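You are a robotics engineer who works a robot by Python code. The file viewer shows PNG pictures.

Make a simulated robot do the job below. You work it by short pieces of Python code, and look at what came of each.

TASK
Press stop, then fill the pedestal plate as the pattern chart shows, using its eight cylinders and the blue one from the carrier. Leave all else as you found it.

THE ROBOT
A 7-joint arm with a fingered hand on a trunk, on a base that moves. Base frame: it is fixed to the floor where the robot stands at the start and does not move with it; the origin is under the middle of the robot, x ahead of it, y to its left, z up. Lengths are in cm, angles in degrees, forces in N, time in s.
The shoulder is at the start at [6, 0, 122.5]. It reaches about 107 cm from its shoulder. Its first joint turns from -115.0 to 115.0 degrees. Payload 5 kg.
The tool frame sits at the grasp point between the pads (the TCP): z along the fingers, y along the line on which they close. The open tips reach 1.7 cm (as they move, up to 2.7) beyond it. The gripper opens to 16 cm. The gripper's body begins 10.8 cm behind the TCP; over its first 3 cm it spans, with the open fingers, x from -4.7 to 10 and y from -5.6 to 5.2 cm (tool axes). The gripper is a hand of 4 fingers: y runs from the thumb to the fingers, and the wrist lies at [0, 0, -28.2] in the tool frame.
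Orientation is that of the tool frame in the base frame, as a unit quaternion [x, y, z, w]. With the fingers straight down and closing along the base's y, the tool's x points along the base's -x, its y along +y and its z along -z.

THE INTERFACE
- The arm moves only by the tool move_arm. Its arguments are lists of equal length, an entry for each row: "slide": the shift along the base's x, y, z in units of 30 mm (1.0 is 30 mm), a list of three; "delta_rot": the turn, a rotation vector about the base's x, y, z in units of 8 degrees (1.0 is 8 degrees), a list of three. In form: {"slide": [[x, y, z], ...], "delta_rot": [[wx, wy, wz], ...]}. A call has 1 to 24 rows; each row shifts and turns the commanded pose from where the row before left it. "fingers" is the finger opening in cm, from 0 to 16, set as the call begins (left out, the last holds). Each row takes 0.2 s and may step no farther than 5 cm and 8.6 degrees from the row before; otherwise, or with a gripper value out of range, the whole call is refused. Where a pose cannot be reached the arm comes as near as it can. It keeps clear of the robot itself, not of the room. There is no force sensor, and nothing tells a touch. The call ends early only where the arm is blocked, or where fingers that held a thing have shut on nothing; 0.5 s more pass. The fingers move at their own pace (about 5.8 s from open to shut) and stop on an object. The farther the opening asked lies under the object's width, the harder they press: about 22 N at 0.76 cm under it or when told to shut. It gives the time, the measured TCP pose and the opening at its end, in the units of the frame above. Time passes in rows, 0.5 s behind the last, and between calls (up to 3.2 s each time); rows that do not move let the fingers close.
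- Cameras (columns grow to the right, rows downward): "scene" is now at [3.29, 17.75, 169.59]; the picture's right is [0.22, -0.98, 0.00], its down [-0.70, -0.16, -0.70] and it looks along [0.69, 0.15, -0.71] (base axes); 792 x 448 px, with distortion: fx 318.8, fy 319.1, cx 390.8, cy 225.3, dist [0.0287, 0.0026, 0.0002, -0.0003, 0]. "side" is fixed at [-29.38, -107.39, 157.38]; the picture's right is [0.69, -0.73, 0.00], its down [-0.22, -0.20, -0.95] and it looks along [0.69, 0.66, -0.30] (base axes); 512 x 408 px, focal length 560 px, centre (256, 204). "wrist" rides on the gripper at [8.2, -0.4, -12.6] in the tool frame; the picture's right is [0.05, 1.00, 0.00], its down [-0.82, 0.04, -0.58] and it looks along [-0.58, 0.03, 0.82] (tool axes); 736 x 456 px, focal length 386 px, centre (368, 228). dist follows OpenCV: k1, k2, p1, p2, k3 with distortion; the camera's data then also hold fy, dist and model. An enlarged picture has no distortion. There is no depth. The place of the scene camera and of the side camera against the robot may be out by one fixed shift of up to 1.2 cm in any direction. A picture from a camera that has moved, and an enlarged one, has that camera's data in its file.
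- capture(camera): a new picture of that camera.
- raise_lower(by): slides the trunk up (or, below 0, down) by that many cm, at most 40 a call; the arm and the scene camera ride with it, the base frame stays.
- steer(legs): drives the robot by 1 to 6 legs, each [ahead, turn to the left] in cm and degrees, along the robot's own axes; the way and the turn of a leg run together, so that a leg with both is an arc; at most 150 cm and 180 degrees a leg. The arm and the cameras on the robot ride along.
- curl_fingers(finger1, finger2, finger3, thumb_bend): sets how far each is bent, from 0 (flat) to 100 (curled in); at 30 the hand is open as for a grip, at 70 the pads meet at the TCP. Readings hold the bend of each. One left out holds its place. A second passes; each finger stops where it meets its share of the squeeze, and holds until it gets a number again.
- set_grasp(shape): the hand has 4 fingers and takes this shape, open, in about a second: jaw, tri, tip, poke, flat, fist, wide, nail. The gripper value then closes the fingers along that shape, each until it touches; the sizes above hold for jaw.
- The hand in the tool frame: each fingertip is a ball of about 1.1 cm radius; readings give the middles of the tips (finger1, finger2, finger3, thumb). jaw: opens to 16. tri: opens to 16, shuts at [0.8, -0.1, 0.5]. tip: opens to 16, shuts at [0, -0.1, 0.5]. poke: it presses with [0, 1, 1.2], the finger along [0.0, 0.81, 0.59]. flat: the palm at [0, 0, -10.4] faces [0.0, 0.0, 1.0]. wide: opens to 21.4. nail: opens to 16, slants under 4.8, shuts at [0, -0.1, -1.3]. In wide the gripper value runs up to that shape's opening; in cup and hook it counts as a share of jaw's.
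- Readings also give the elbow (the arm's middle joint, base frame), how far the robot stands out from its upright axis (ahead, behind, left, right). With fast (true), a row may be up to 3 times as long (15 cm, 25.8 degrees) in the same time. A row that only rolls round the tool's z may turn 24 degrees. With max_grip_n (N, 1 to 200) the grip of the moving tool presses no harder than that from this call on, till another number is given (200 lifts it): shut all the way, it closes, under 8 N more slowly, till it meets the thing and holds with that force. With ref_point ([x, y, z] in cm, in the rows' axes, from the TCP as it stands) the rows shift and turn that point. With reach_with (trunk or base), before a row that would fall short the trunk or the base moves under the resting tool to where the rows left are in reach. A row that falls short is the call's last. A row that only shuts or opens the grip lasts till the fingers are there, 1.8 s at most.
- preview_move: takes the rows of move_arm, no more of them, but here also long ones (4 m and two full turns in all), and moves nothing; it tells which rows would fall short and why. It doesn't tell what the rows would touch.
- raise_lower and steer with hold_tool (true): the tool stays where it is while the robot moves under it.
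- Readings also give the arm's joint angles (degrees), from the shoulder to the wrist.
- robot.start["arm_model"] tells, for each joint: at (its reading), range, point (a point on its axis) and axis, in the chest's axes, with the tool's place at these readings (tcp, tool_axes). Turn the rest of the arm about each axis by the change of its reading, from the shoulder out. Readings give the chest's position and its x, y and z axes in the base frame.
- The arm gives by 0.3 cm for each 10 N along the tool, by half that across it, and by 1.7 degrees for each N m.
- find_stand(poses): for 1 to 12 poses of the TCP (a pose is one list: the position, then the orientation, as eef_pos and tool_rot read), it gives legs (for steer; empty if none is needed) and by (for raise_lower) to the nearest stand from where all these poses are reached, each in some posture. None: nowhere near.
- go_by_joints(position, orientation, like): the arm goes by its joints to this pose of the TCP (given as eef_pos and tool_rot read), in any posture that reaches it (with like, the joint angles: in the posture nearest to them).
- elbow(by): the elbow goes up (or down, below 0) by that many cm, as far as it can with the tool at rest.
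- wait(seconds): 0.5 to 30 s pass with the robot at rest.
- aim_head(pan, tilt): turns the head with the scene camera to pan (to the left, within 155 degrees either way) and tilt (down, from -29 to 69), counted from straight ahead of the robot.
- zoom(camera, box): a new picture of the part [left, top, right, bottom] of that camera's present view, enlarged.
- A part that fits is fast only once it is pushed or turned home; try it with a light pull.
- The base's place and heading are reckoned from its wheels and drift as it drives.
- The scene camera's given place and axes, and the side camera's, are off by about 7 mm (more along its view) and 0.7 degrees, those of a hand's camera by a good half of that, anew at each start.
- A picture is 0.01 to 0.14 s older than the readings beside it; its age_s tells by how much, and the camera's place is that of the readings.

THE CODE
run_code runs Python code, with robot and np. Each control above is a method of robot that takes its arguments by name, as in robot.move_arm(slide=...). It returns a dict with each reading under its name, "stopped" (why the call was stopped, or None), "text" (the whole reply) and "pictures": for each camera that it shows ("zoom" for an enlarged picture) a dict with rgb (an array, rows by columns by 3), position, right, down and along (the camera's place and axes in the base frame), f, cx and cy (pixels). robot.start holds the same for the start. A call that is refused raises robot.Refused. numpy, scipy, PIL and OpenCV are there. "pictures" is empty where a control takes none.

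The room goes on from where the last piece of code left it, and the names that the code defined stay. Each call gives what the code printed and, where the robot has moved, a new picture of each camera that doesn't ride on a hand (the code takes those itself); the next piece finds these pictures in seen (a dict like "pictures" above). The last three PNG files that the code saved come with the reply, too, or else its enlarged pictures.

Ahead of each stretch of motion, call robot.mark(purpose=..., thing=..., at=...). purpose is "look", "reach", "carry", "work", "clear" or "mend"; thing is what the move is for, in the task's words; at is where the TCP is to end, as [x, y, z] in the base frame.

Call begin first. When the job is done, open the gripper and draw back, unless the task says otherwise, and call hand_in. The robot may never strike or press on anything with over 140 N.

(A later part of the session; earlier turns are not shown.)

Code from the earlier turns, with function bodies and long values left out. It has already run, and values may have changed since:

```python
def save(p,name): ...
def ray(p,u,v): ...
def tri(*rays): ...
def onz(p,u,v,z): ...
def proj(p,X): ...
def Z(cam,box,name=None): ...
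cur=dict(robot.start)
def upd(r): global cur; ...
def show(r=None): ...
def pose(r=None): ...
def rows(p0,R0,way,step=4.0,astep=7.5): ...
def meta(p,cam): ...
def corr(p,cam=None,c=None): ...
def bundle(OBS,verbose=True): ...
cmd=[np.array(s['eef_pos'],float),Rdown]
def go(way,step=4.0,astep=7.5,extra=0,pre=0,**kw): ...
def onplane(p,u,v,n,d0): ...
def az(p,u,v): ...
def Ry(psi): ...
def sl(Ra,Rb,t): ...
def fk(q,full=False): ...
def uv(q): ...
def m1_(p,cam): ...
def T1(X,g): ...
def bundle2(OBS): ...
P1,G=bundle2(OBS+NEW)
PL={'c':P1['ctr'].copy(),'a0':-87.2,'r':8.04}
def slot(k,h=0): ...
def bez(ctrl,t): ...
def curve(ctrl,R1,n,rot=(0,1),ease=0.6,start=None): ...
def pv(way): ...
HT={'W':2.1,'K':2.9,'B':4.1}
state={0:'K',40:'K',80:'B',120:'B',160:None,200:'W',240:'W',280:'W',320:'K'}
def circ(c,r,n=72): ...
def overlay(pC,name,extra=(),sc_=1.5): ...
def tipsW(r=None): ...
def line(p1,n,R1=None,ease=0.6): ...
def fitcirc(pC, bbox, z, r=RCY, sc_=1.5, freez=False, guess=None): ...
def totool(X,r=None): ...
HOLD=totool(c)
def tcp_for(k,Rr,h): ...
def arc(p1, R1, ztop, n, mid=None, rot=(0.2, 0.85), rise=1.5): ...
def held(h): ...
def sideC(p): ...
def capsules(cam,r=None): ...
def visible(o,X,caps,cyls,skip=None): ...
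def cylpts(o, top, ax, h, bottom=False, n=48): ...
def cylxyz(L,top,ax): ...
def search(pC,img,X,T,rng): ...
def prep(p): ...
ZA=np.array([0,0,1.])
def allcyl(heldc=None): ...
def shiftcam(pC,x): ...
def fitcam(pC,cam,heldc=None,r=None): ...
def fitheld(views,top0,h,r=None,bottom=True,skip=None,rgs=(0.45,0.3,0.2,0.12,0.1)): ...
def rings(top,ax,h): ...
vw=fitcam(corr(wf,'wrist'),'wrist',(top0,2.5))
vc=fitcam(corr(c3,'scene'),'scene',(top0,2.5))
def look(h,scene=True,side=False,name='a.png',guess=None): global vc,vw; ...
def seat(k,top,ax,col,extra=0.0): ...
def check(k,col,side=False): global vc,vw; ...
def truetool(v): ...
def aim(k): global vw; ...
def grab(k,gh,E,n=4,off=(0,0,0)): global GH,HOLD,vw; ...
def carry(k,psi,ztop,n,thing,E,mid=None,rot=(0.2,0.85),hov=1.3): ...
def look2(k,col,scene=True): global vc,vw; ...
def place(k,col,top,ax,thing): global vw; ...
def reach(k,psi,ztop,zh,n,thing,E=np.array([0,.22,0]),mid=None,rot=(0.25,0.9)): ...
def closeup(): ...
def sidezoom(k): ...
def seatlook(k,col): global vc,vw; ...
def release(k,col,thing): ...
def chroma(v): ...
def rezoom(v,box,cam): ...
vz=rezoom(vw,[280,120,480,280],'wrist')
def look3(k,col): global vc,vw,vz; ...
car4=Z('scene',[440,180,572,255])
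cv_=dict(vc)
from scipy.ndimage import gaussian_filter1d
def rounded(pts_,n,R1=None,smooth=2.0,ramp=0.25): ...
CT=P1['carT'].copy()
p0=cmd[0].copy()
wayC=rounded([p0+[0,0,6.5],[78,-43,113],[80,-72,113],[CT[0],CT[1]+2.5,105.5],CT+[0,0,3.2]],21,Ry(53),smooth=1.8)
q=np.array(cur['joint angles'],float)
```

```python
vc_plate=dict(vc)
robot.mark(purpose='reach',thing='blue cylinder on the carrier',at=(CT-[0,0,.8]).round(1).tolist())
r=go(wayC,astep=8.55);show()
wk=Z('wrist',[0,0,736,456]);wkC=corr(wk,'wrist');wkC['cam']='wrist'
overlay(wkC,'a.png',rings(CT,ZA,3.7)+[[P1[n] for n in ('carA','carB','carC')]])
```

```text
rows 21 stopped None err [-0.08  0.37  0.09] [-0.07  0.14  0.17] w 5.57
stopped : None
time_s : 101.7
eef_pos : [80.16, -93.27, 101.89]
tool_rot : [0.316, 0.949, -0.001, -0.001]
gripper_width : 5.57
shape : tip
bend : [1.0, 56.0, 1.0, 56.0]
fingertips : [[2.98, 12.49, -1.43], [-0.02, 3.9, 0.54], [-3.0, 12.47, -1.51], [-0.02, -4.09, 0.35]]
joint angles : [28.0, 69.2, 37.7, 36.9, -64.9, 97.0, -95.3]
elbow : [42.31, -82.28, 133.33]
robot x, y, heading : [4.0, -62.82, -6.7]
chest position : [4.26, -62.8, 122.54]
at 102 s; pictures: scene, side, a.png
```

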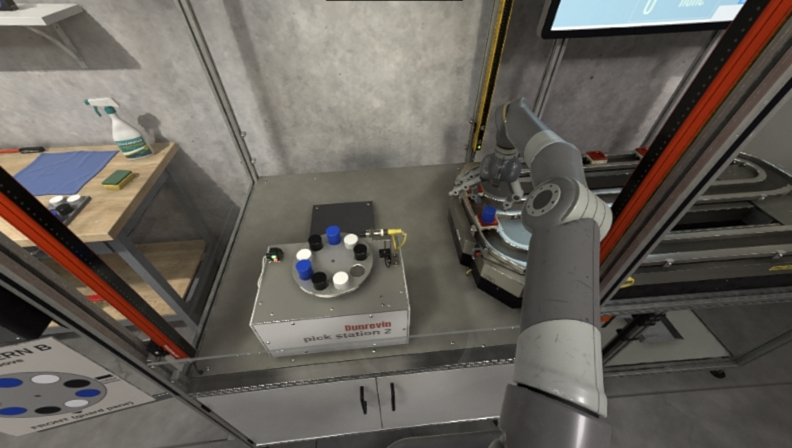

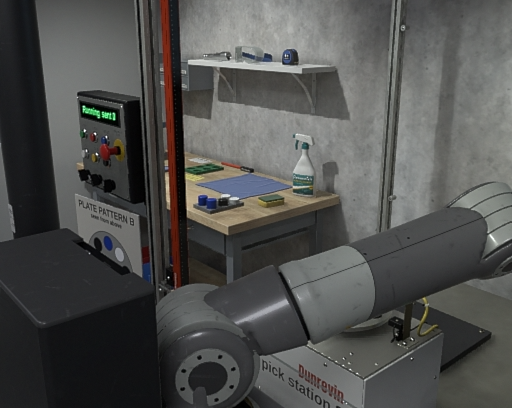

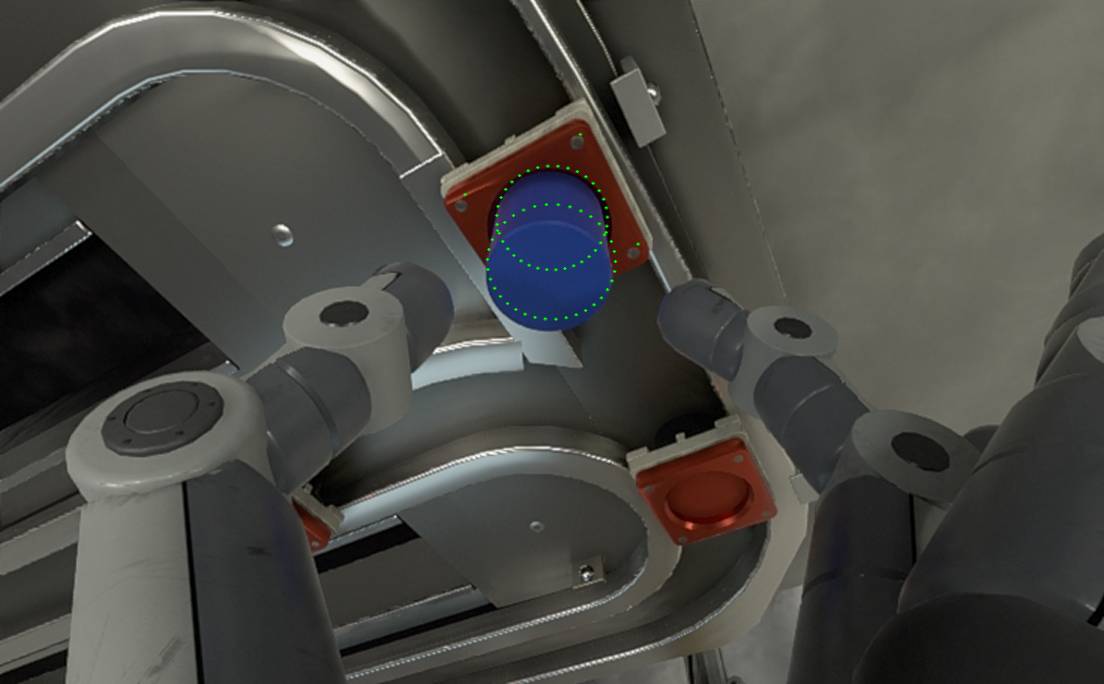

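```python
tp,tR=truetool(wkC)
c,res=fitcirc(wkC,[486,218,612,331],CT[2],r=2.01,freez=True,guess=CT);print(c,res)
vz=rezoom(wkC,[280,90,480,250],'wrist')
for vv in ([vz],[chroma(vz)],[wkC]):
    top,ax=fitheld(vv,c,3.5,bottom=False,rgs=(.25,.15,.1,.06));print(top,tR.inv().apply(top-tp))
top,ax=fitheld([vz],c,3.5,bottom=False,rgs=(.25,.15,.1,.06))
c4=corr(car4,'scene')
for nm,a_,b_ in [('A',(633,253),(237,202)),('B',(577,143),(261.5,260)),('C',(461,206),(343,253.5))]:
    print(nm,tri(ray(wkC,a_[0]/1.5,a_[1]/1.5),ray(c4,*b_)))
print('T',tri((vz['position'],(top-vz['position'])/np.linalg.norm(top-vz['position'])),ray(c4,303.5,178)))
overlay(vz,'a.png',rings(top,ax,3.7))
c5=corr(Z('scene',[430,150,562,240]),'scene');overlay(c5,'b.png',rings(top,ax,3.7)+[tp+tR.apply(cur['fingertips'])])
vp=fitcam(corr(Z('scene',[275,222,395,303]),'scene'),'scene');overlay(vp,'c.png')
```

```text
[ 80.53 -93.93  98.6 ] [-0.4  0.4  0.4 -0.5 -0. ]
cyl n [59] med 0.002 top-pred [ 0.05 -0.03  0.08] tilt [0.2  0.16]
[ 80.57 -93.96  98.68] [-0.58 -0.12  3.22]
cyl n [59] med 0.006 top-pred [ 0.06 -0.04  0.09] tilt [ 1.07 -0.32]
[ 80.59 -93.97  98.69] [-0.6  -0.12  3.21]
cyl n [59] med 0.001 top-pred [ 0.01 -0.    0.13] tilt [0.4  0.16]
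[ 80.54 -93.93  98.73] [-0.53 -0.12  3.17]
cyl n [59] med 0.002 top-pred [ 0.05 -0.03  0.08] tilt [0.2  0.16]
A (array([ 83.32, -91.88,  94.48]), [0.06, 0.06])
B (array([ 78.56, -91.39,  94.53]), [0.06, 0.06])
C (array([ 78.08, -96.05,  94.59]), [0.14, 0.14])
T (array([ 80.86, -94.09,  98.11]), [0.06, 0.06])
scene fit [ 0.14  0.44  0.39 -0.13  0.2  -0.28] n 543 / 543 med err cm 0.009
at 102 s; pictures: a.png, b.png, c.png
```

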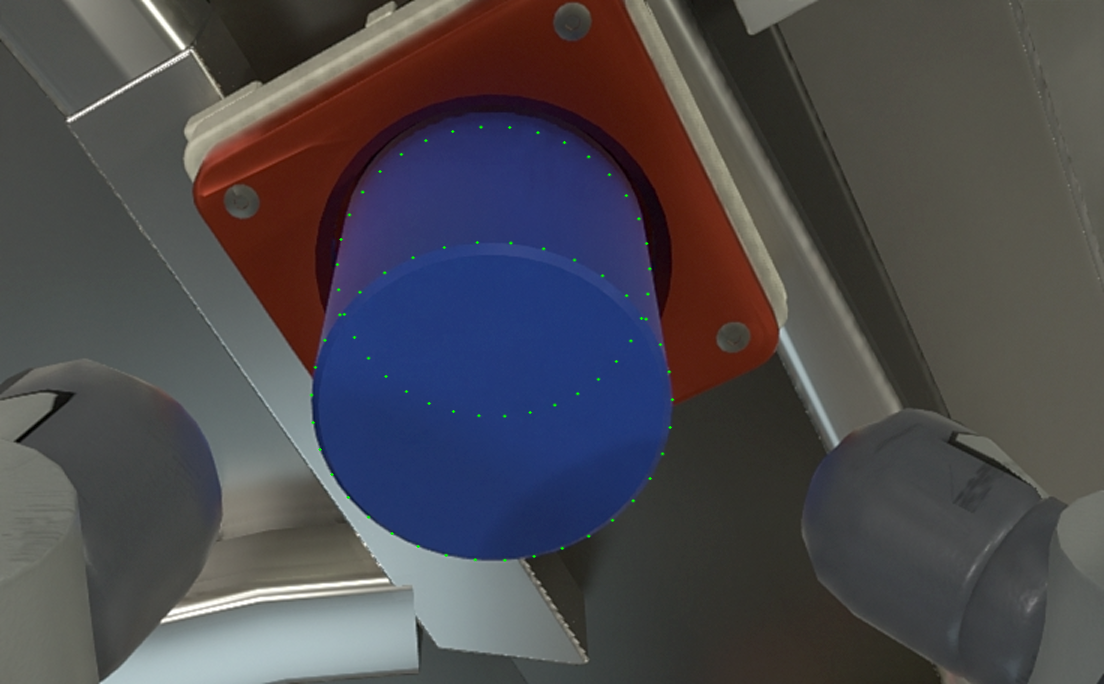

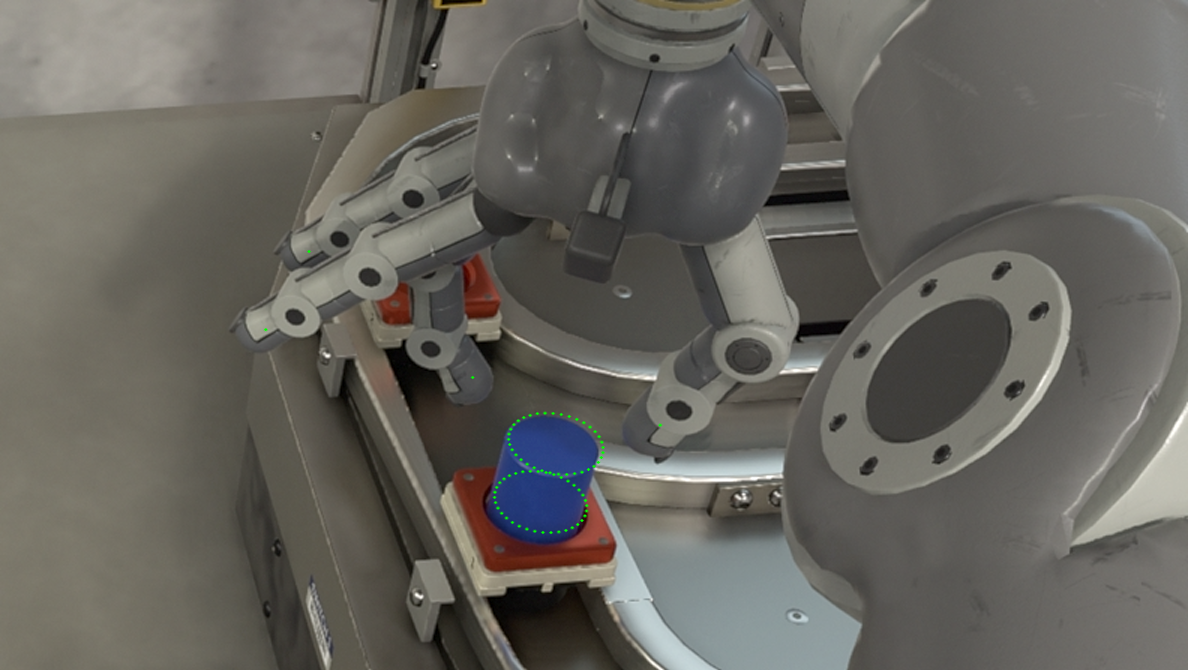

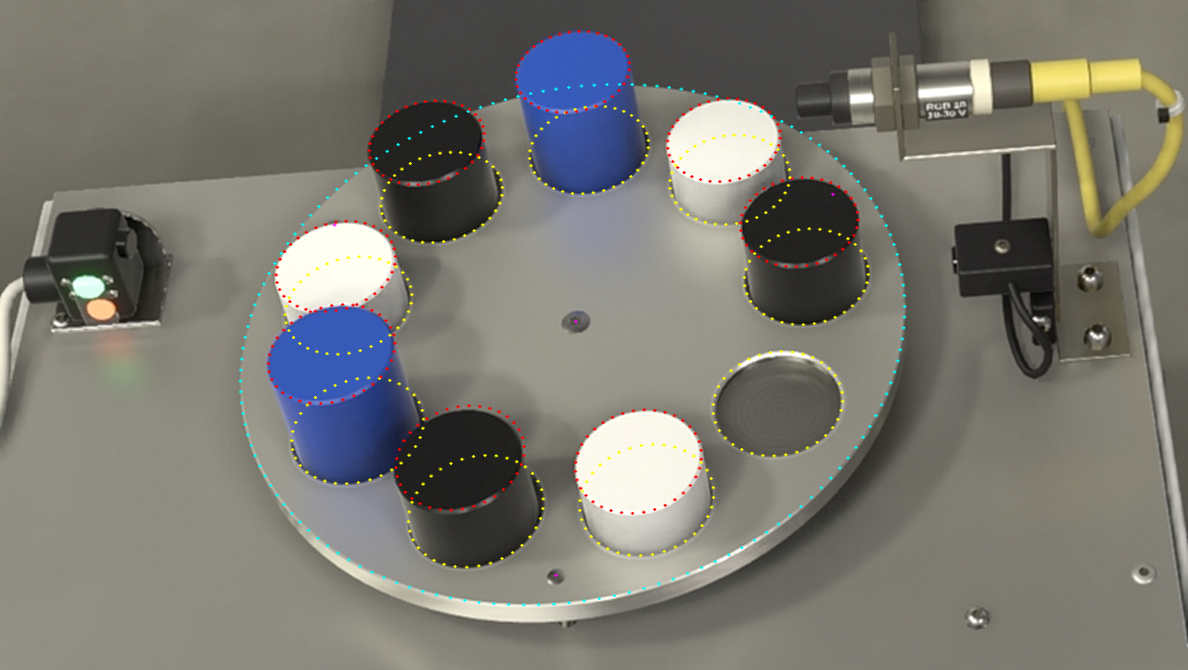

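```python
d=tR.apply(np.array([-0.62,-0.12,3.3])-[-0.06,0.07,-0.78]);print(d)
way=line(cmd[0]+d,5);assert pv(way);go(way)
def inhand(g):
    v=corr(Z('wrist',[280,120,480,280]),'wrist');v['cam']='wrist';tp,tR=truetool(v)
    t,a=fitheld([v],tp+tR.apply(g),3.5,bottom=False,rgs=(.3,.2,.1,.06));overlay(v,'a.png',rings(t,a,4.5))
    h=tR.inv().apply(t-tp);print('in hand',h);return h
h=inhand([-0.06,0.07,-0.78])
assert abs(h[0]+0.04)<0.2 and abs(h[1]-.07)<0.3
go([],extra=1,fingers=3.0,max_grip_n=10);show()
h=inhand(h);closeup()
```

```text
[ 0.32 -0.49 -4.08]
5 every row is in reach
rows 5 stopped None err [-0.12  0.2   0.14] [-0.07  0.14  0.17] w 5.57
cyl n [59] med 0.003 top-pred [0.05 0.06 0.02] tilt [ 0.23 -0.01]
in hand [-0.06  0.15 -0.8 ]
rows 1 stopped None err [-0.11  0.19  0.09] [-0.07  0.14  0.06] w 3.61
stopped : None
time_s : 104.4
eef_pos : [80.45, -93.94, 97.81]
tool_rot : [0.317, 0.949, -0.001, -0.001]
gripper_width : 3.61
shape : tip
bend : [11.0, 62.0, 13.0, 61.0]
fingertips : [[3.03, 11.4, -0.58], [0.04, 2.77, 0.59], [-2.94, 11.06, -0.36], [-0.07, -2.98, 0.33]]
joint angles : [27.9, 72.6, 37.1, 36.0, -64.2, 93.5, -94.2]
elbow : [42.77, -83.0, 130.82]
robot x, y, heading : [4.0, -62.82, -6.7]
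chest position : [4.27, -62.81, 122.53]
cyl n [44] med 0.004 top-pred [-0.01 -0.08  0.02] tilt [ 0.38 -0.1 ]
in hand [-0.11  0.08 -0.82]
at 104 s; pictures: scene, side, a.png, c.png
```

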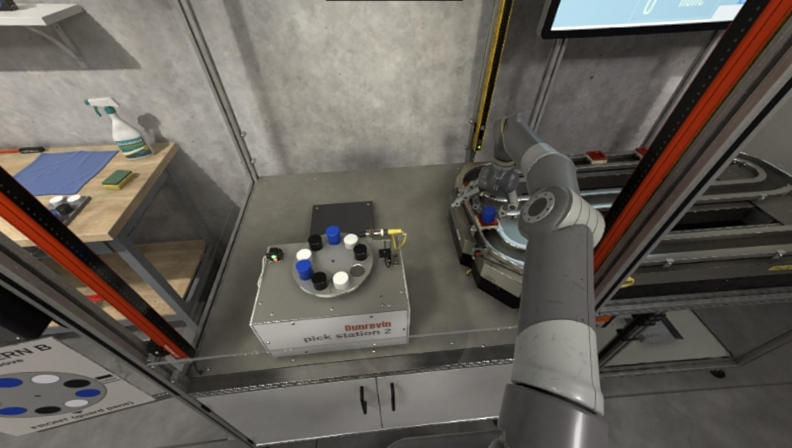

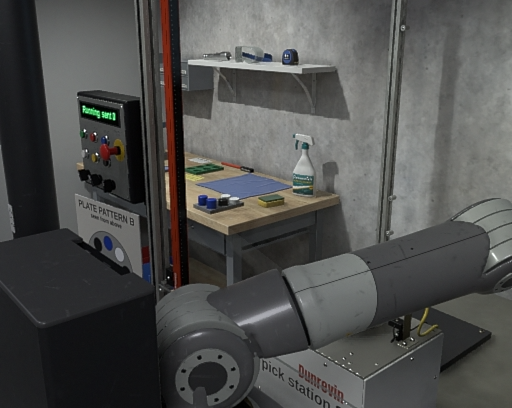

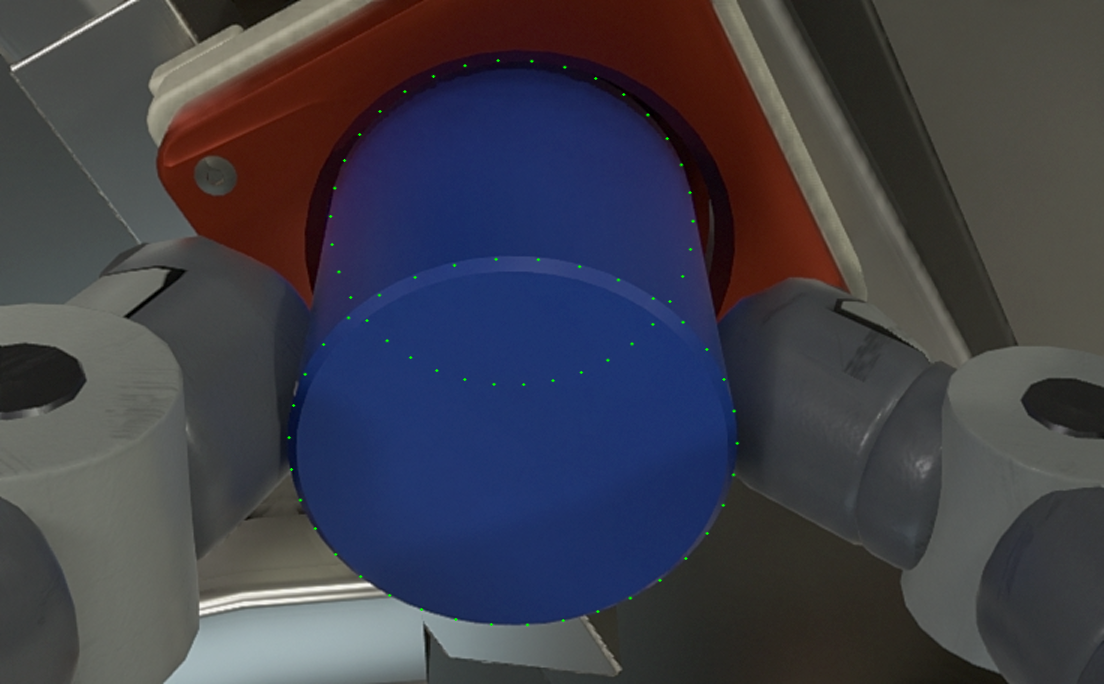

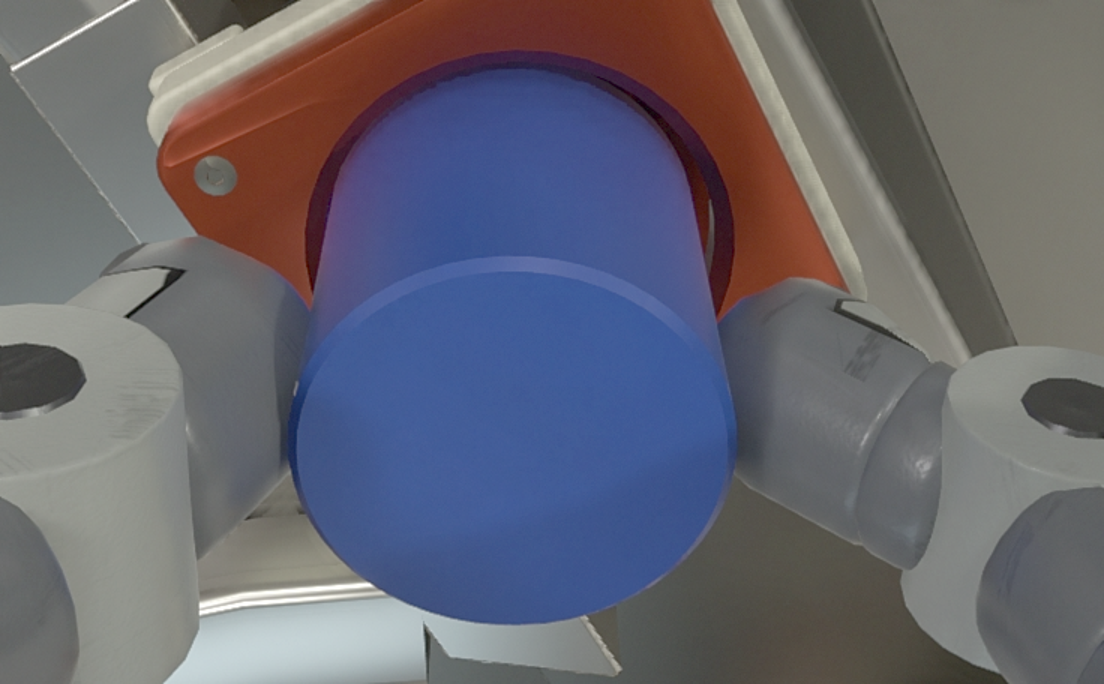

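```python
HOLD=np.array([-0.14,0.08,-0.77]);GH=4.1-0.77
tg=tcp_for(320,Ry(53),GH+1.0)-[-.14,.21,-.03];p0=cmd[0].copy()
wayB=rounded([p0+[0,0,4.5],[76,-76,114],[66.3,-53,114.6],[tg[0],tg[1],111.5],tg],24,smooth=1.5,ramp=0.27)
print(np.array([w_[0] for w_ in wayB]))
Sp=[PL['c']+np.array([x,y,z]) for y in np.arange(-8.4,-11.1,-.5) for x in (-.5,1.3) for z in (7.8,9.6)]
Sp+=[PL['c']+np.array([x,y,z]) for y in np.arange(-11.2,-24,-.5) for x in (-1.8,0,1.9) for z in (6.5,10.4)];Sp=np.array(Sp)
mins=[]
X=np.array([p0]+[w_[0] for w_ in wayB])
for i in range(len(X)-1):
    m=9e9
    for t_ in (0.33,.66,1):
        p_=X[i]+(X[i+1]-X[i])*t_;rr=dict(cur);rr['eef_pos']=p_;rr['fingertips']=[[3,9.6,.4],[0,2.8,.6],[-3,9.6,.4],[0,-3,.4]]
        for a_,b_,q in capsules('scene',rr)[:-2]+[(p_,p_-[0,0,2.6],2.3)]:
            for u_ in np.linspace(0,1,6): m=min(m,np.linalg.norm(Sp-(a_+(b_-a_)*u_),axis=1).min()-q)
    mins.append(m)
print(np.array(mins))
assert min(mins)>0.8 and pv(wayB)
robot.mark(purpose='carry',thing='blue cylinder from the carrier',at=tcp_for(320,Ry(53),GH).round(1).tolist())
go(wayB,astep=8.55);show()
top,ax=look3(320,'B')
```

```text
[[ 80.56 -94.13  98.9 ]
 [ 80.54 -94.06 100.43]
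 [ 80.4  -93.48 102.21]
 [ 79.99 -91.84 103.69]
 [ 79.45 -89.71 105.09]
 [ 78.84 -87.27 106.68]
 [ 78.15 -84.54 108.45]
 [ 77.46 -81.82 110.22]
 [ 76.78 -79.09 111.99]
 [ 76.   -76.28 113.58]
 [ 74.83 -73.22 114.07]
 [ 73.54 -70.16 114.15]
 [ 72.25 -67.1  114.23]
 [ 70.95 -64.04 114.31]
 [ 69.66 -60.97 114.39]
 [ 68.37 -57.91 114.47]
 [ 67.08 -54.85 114.51]
 [ 65.92 -51.88 113.71]
 [ 65.13 -49.61 111.98]
 [ 64.81 -48.68 109.62]
 [ 64.79 -48.62 107.37]
 [ 64.79 -48.62 105.47]
 [ 64.79 -48.62 103.94]
 [ 64.79 -48.62 102.76]]
[21.05 20.85 20.15 18.46 16.36 14.14 11.67  9.43  7.82  7.    6.21  3.28  0.92  0.59  0.7   0.76  0.79  0.74  1.21  2.04  2.41  2.44  2.6   3.13]
Traceback (most recent call last):
  File "code65", line 17, in <module>
    assert min(mins)>0.8 and pv(wayB)
           ^^^^^^^^^^^^^^^^^^^^^^^^^^
AssertionError
at 104 s; pictures: none, as the robot has not moved
```

```python
wayB=rounded([p0+[0,0,4.5],[76,-76,115],[66.3,-53,115.5],[tg[0],tg[1],112],tg],24,smooth=1.5,ramp=0.27)
assert pv(wayB)
robot.mark(purpose='carry',thing='blue cylinder from the carrier',at=tcp_for(320,Ry(53),GH).round(1).tolist())
go(wayB,astep=8.55);show()
top,ax=look3(320,'B')
```

```text
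24 every row is in reach
rows 24 stopped None err [-0.3   0.12  0.19] [-0.07  0.14  0.06] w 3.6
stopped : None
time_s : 109.7
eef_pos : [64.49, -48.5, 102.95]
tool_rot : [0.317, 0.949, -0.001, -0.001]
gripper_width : 3.6
shape : tip
bend : [27.0, 62.0, 27.0, 61.0]
fingertips : [[2.93, 9.49, 0.38], [0.04, 2.77, 0.59], [-2.97, 9.45, 0.47], [-0.07, -2.98, 0.33]]
joint angles : [14.0, 42.1, 49.7, 98.2, -55.8, 67.8, -29.0]
elbow : [37.37, -70.33, 149.53]
robot x, y, heading : [4.0, -62.82, -6.7]
chest position : [4.35, -62.76, 122.43]
wrist fit [ 0.05  0.16 -0.19  0.01  0.28  0.02] n 203 / 320 med err cm 0.009
E [-0.26  0.3   0.02] pred [-0.12  0.09  5.15]
scene fit [ 0.04  0.01  0.02  0.09  0.   -0.09] n 304 / 304 med err cm 0.009
cyl n [77] med 0.004 top-pred [ 0.05 -0.02 -0.02] tilt [ 1.85 -0.91]
 top [-0.07  0.08  5.13] foot [-0.21  0.15  0.63]
cyl n [77, 76] med 0.014 top-pred [ 0.    0.02 -0.02] tilt [ 1.31 -0.35]
 top [-0.12  0.12  5.13] foot [-0.22  0.14  0.63]
at 110 s; pictures: scene, side, a.png, b.png, c.png
```

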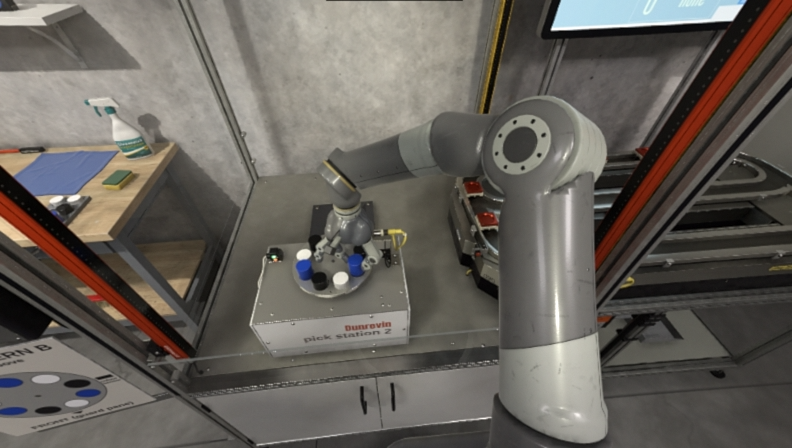

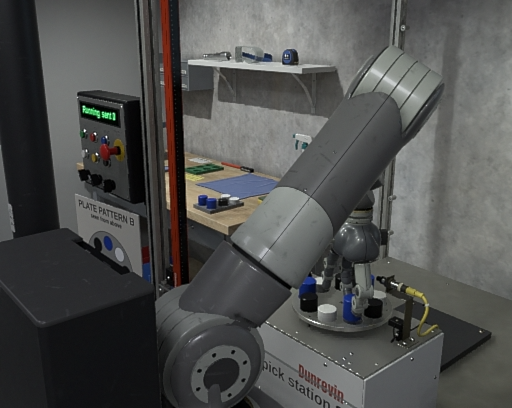

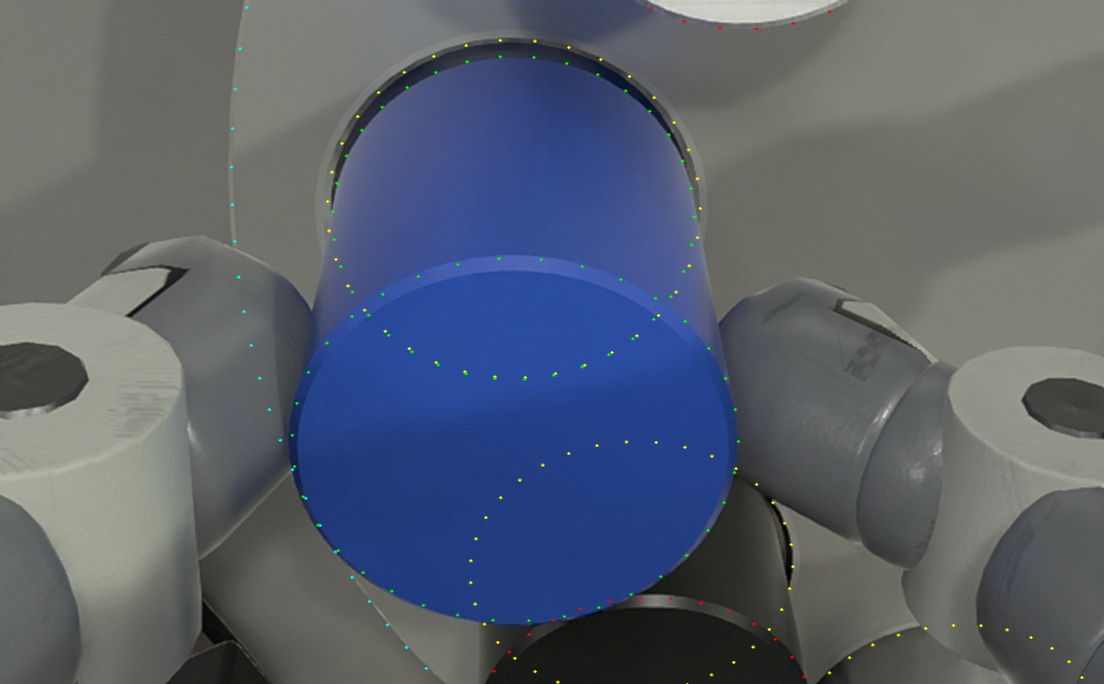

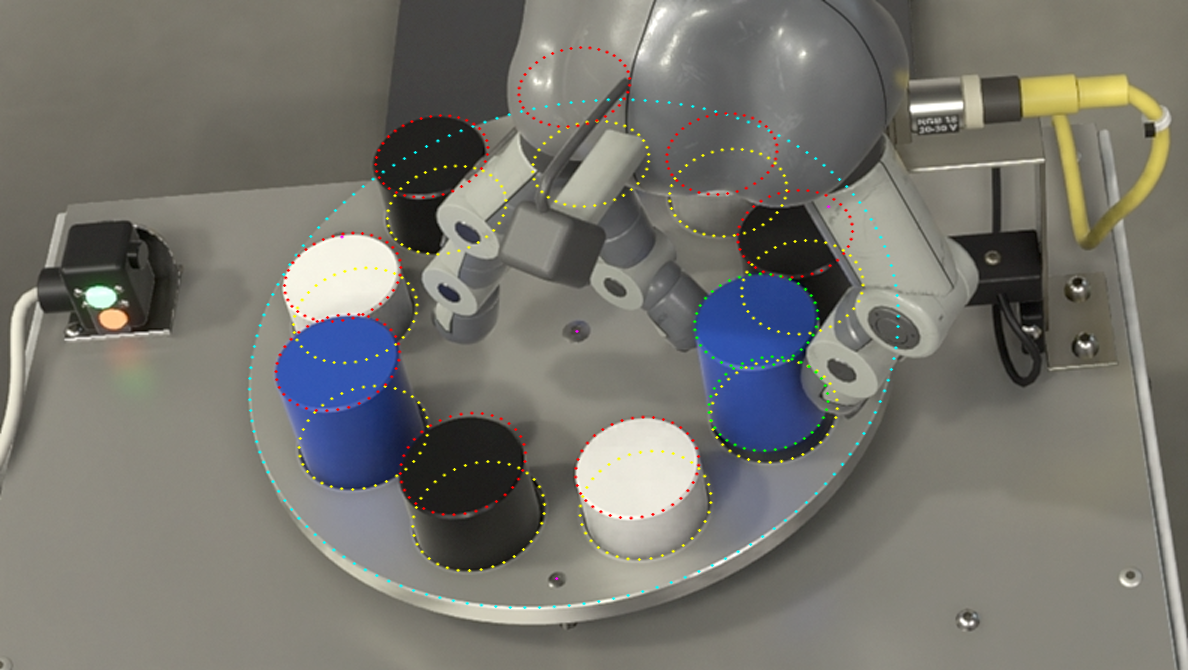

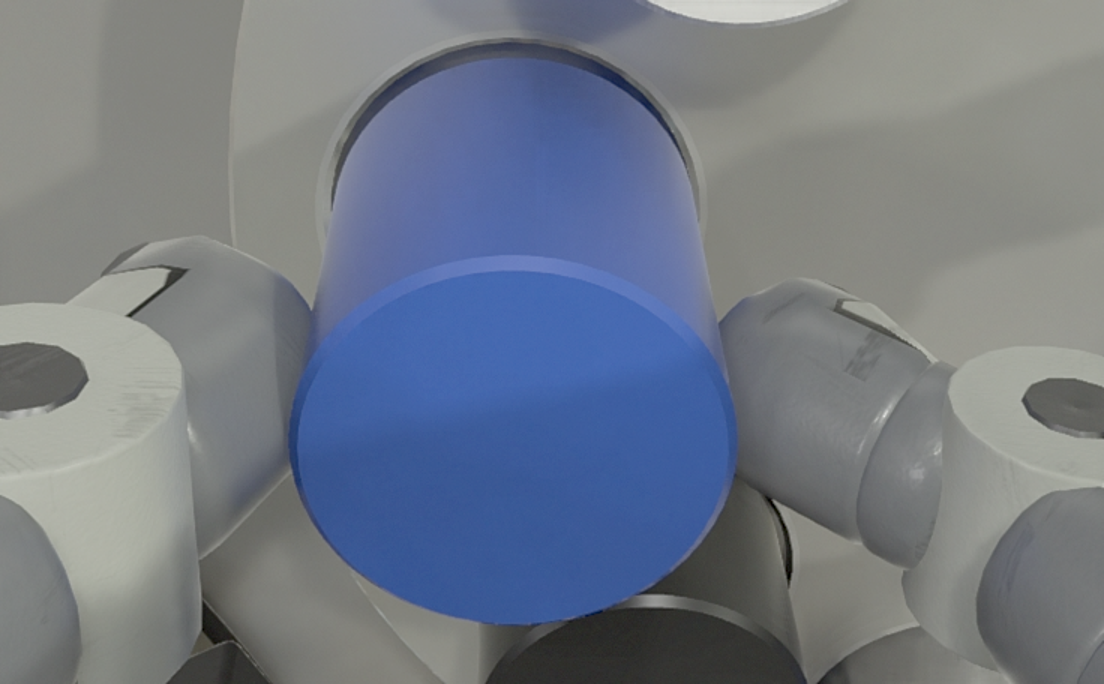

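```python
seat(320,slot(320,5.14)+[-.16,.1,0],ZA,'B');t,a=seatlook(320,'B')
```

```text
shift [ 0.16 -0.1   0.  ] down 1.0400000000000063
rows 4 stopped None err [-0.19 -0.03  0.14] [-0.07  0.14  0.06] w 3.6
wrist fit [ 0.12  0.16 -0.09 -0.05  0.12  0.08] n 202 / 334 med err cm 0.010
scene fit [ 0.02  0.03  0.    0.09 -0.   -0.1 ] n 318 / 318 med err cm 0.009
cyl n [53, 50] med 0.013 top-pred [-0.01 -0.07  0.08] tilt [-0.22 -0.17]
E [-0.23  0.19  0.03] tool h 3.3495991717934004 foot [ 0.01 -0.05 -0.32]
at 111 s; pictures: scene, side, a.png, b.png, c.png
```

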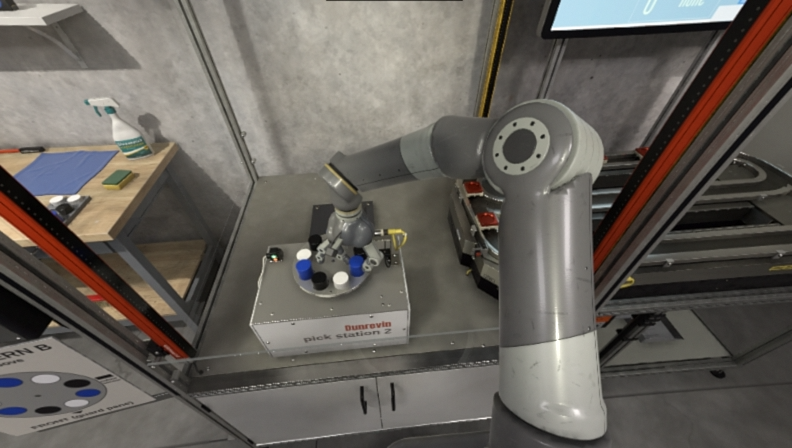

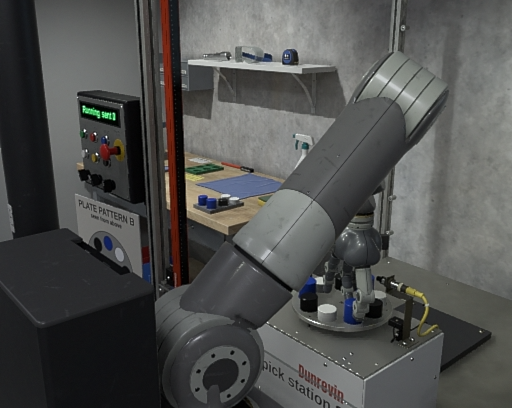

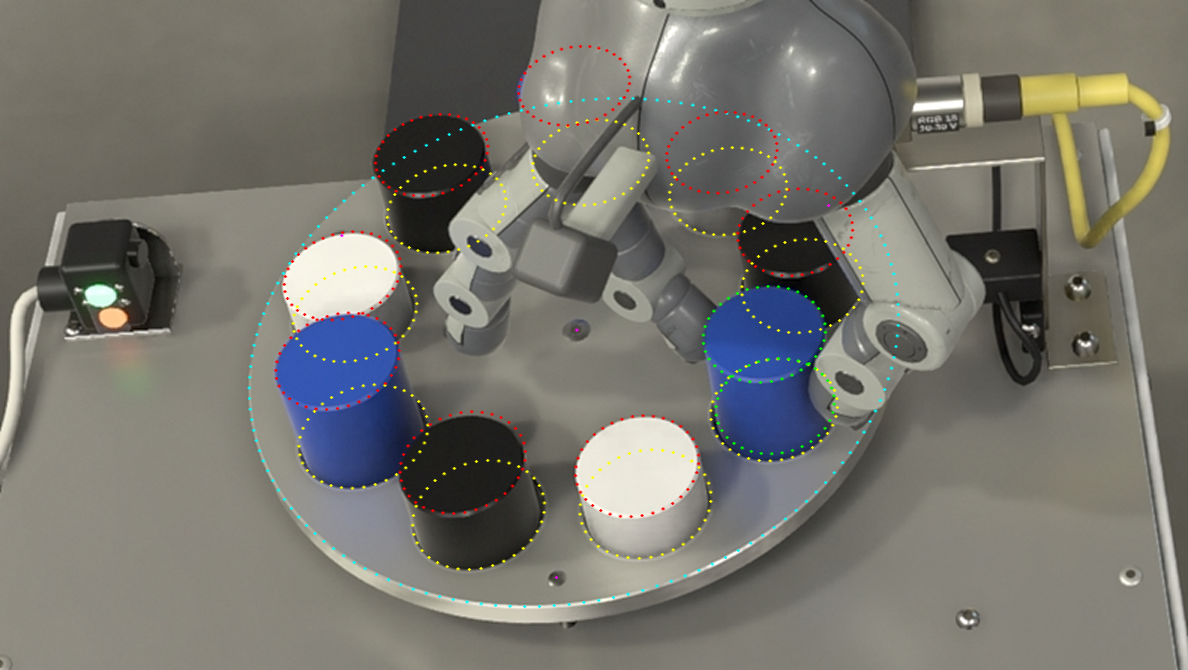

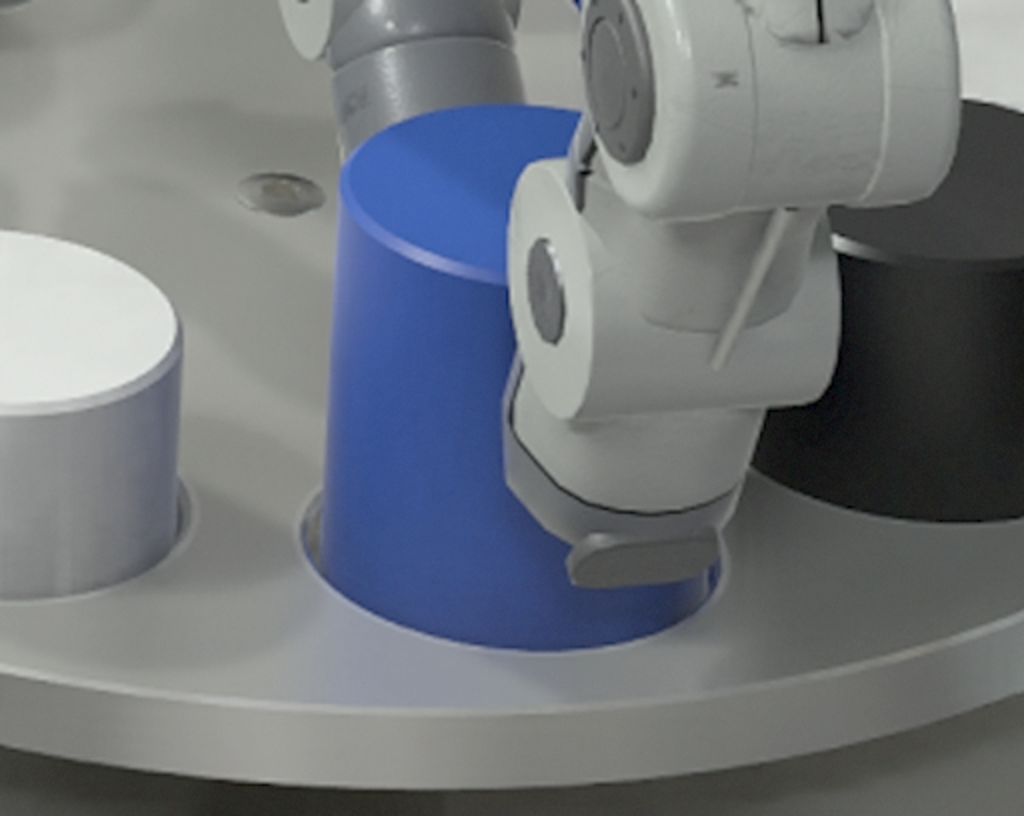

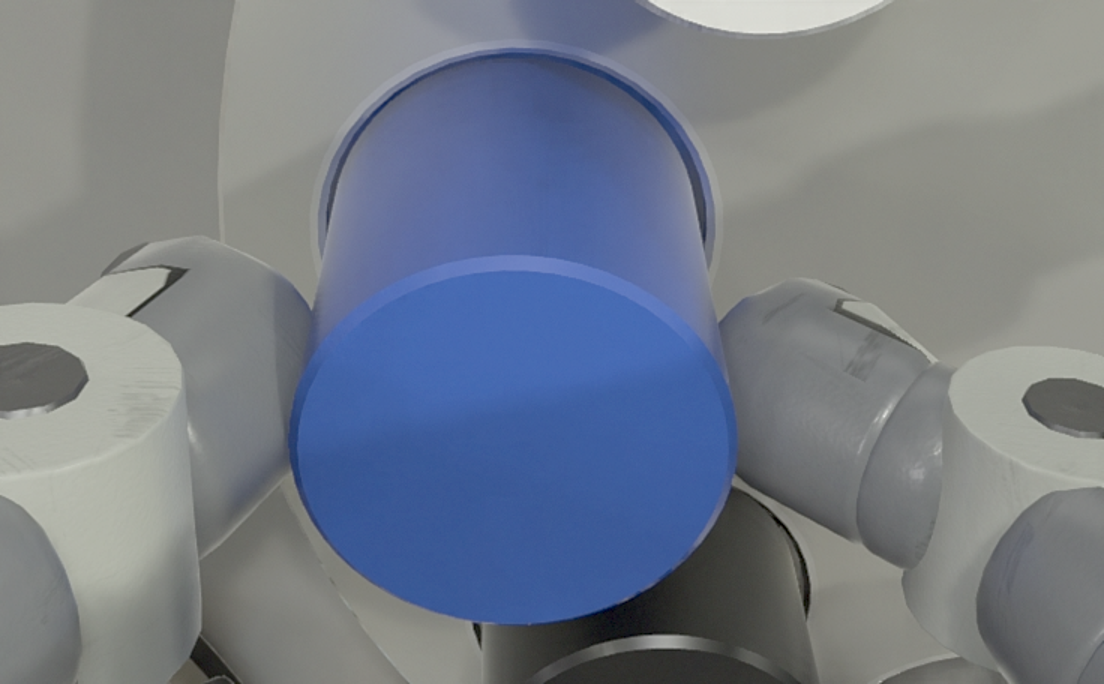

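```python
release(320,'B','blue cylinder from the carrier')
p0=cmd[0].copy();end=np.array([35,-59,119.])
way=rounded([p0+[0,0,7],[56,-50,114],end],16,Ry(80),smooth=1.8)
way=[(w_[0],sl(cmd[1],Ry(80),np.clip((i-4)/11,0,1)),4.99) for i,w_ in enumerate(way)]
assert pv(way)
robot.mark(purpose='clear',thing='pedestal plate',at=end.tolist())
r=go(way,astep=8.55,fingers=14);print(r['text'])
vcF=fitcam(corr(Z('scene',[275,215,405,305]),'scene'),'scene');save(vcF,'a.png')
wF=corr(Z('wrist',[0,0,736,456]),'wrist');u,v=proj(wF,PL['c'])[0];print(u,v)
u=int(u);v=int(v);vwF=fitcam(corr(Z('wrist',[u-130,max(0,min(296,v-80)),min(736,u+130),min(456,v+80)]),'wrist'),'wrist');save(vwF,'b.png')
vsF=fitcam(sideC(Z('side',[280,250,410,350])),'side');overlay(vsF,'c.png',sc_=2)
```

```text
rows 1 stopped None err [-0.18 -0.01  0.13] [-0.07  0.14  0.06] w 5.52
[1.0, 56.0, 3.0, 56.0]
wrist fit [ 0.12  0.17 -0.1  -0.08  0.1   0.03] n 246 / 365 med err cm 0.009
scene fit [ 0.11 -0.12  0.01  0.16  0.04 -0.03] n 283 / 283 med err cm 0.008
cyl n [61, 57] med 0.012 top-pred [ 0.02 -0.05  0.05] tilt [0.08 0.39]
16 every row is in reach
rows 16 stopped None err [-0.05  0.18  0.09] [-0.11  0.01  0.24] w 13.83
time_s: 116.8
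eef_pos: [34.95, -58.82, 119.09]
tool_rot: [0.085, 0.996, -0.001, 0.0]
gripper_width: 13.83
shape: tip
bend: [1.0, 35.0, 2.0, 36.0]
fingertips: [[3.01, 12.52, -1.5], [0.0, 7.99, 0.61], [-3.0, 12.48, -1.47], [0.02, -8.24, 0.4]]
joint angles: [84.5, 49.9, 132.1, 138.2, -65.4, 98.7, -51.3]
elbow: [12.84, -91.32, 149.27]
joints allow a turn about the tool's z of: [240.0, -120.0]
trunk travel left (down, up): [-83.3, 15.7]
robot x, y, heading: [4.0, -62.82, -6.7]
stands out: [36.5, 30.2, 34.5, 35.9]
chest position: [4.33, -62.81, 122.48]
chest axes: [[0.9936, -0.1129, -0.0001], [0.1129, 0.9936, -0.0001], [0.0001, 0.0001, 1.0]]
head pan, tilt: [-5.0, 45.0]
scene fit [ 0.11  0.49  0.36 -0.17  0.18 -0.28] n 573 / 573 med err cm 0.010
528.6786334930496 333.40132027456593
wrist fit [-0.27  0.06 -0.14 -0.   -0.03 -0.04] n 297 / 297 med err cm 0.004
numpy/_core/fromnumeric.py:3860: RuntimeWarning: Mean of empty slice.
  return _methods._mean(a, axis=axis, dtype=dtype,
numpy/_core/_methods.py:144: RuntimeWarning: invalid value encountered in scalar divide
  ret = ret.dtype.type(ret / rcount)
side fit [0. 0. 0. 0. 0. 0.] n 0 / 0 med err cm nan
at 117 s; pictures: scene, side, a.png, b.png, c.png
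```

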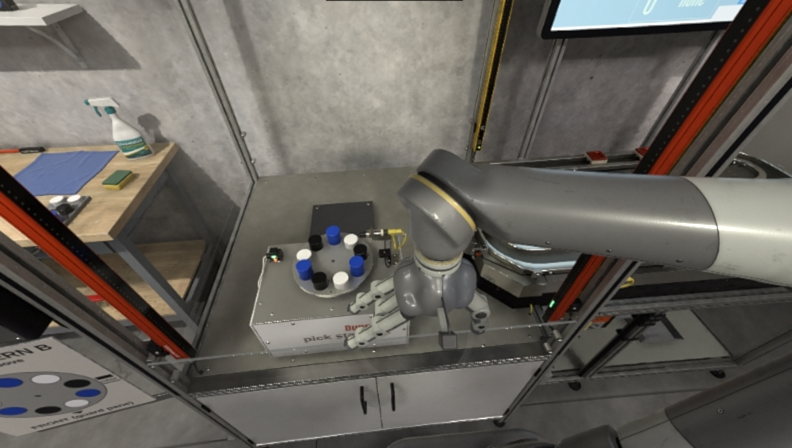

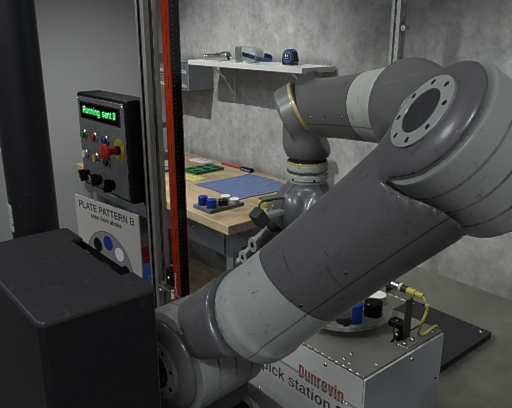

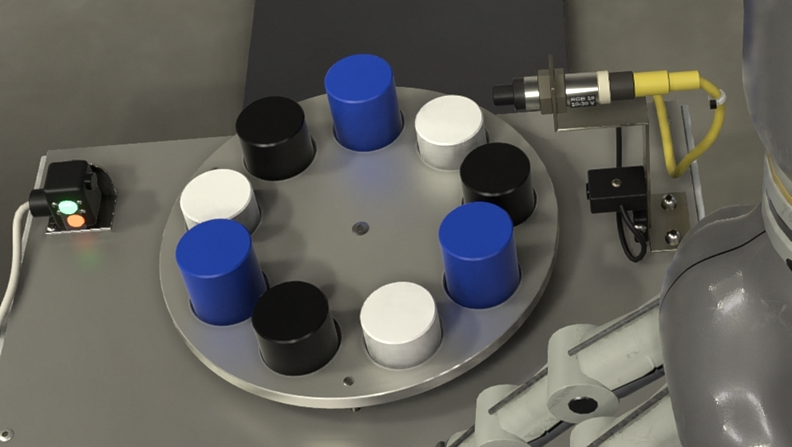

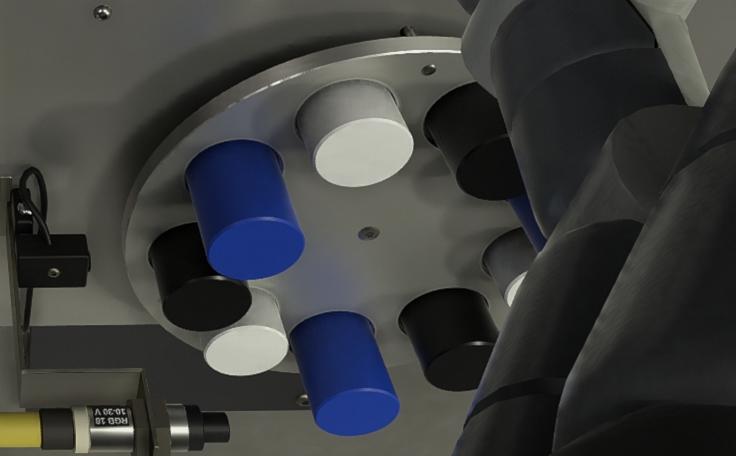

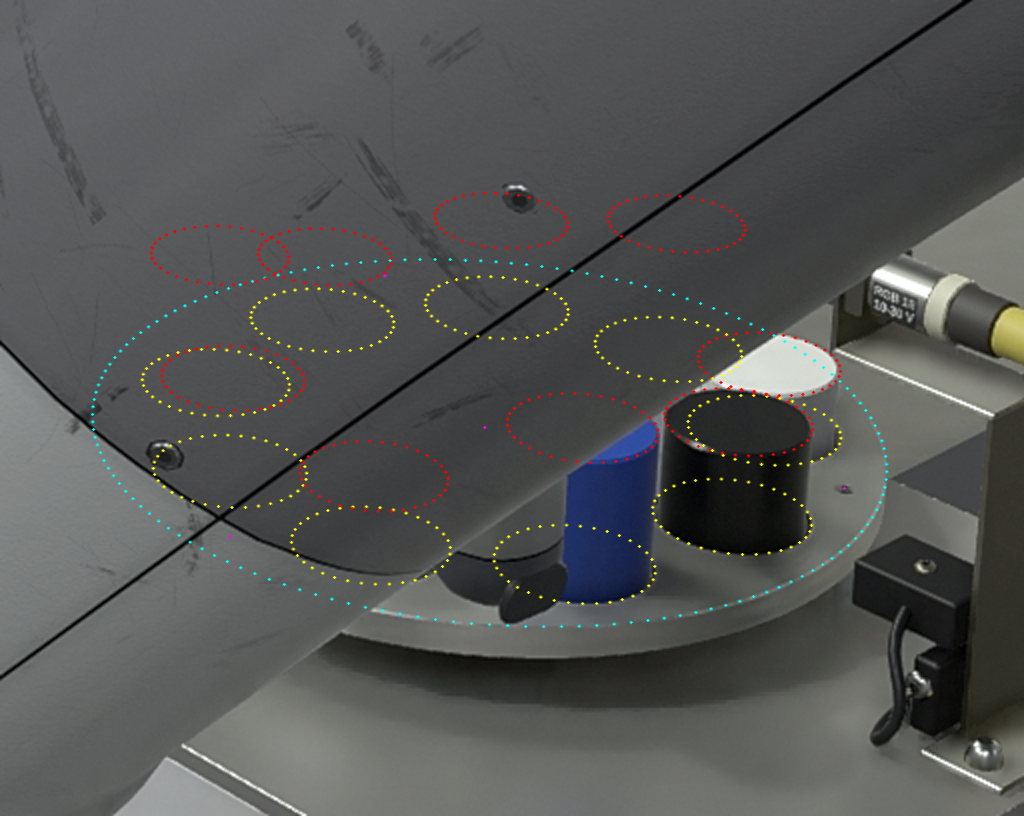

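```python
for k,col in state.items():
    print(k,col,end=' ')
    fitheld([vcF,vwF],slot(k,HT[col]),HT[col],bottom=False,skip=k,rgs=(.25,.15,.1))
overlay(vcF,'a.png')
_=Z('side',[50,85,170,210],'b.png')
_=Z('scene',[530,0,750,60],'c.png')
```

```text
0 K cyl n [50, 45] med 0.006 top-pred [-0.1  -0.02 -0.01] tilt [-2.98  0.16]
40 W cyl n [45, 44] med 0.001 top-pred [-0.01  0.04 -0.02] tilt [-1.53  0.67]
80 B cyl n [57, 23] med 0.012 top-pred [ 0.16  0.02 -0.09] tilt [-0.54 -0.13]
120 K cyl n [51, 1] med 0.013 top-pred [ 1.35  0.3  -1.35] tilt [-0.82  0.62]
160 W cyl n [45] med 0.002 top-pred [-0.03  0.07 -0.02] tilt [-1.11  0.69]
200 B cyl n [57] med 0.011 top-pred [ 1.62  0.46 -1.82] tilt [0.67 0.64]
240 K cyl n [51, 15] med 0.012 top-pred [-0.16  0.08 -0.15] tilt [-6.95  0.34]
280 W cyl n [45, 45] med 0.001 top-pred [-0.04  0.02 -0.01] tilt [-2.17  0.71]
320 B cyl n [57, 57] med 0.011 top-pred [ 0.01 -0.07  0.03] tilt [-0.56  0.09]
at 117 s; pictures: a.png, b.png, c.png
```

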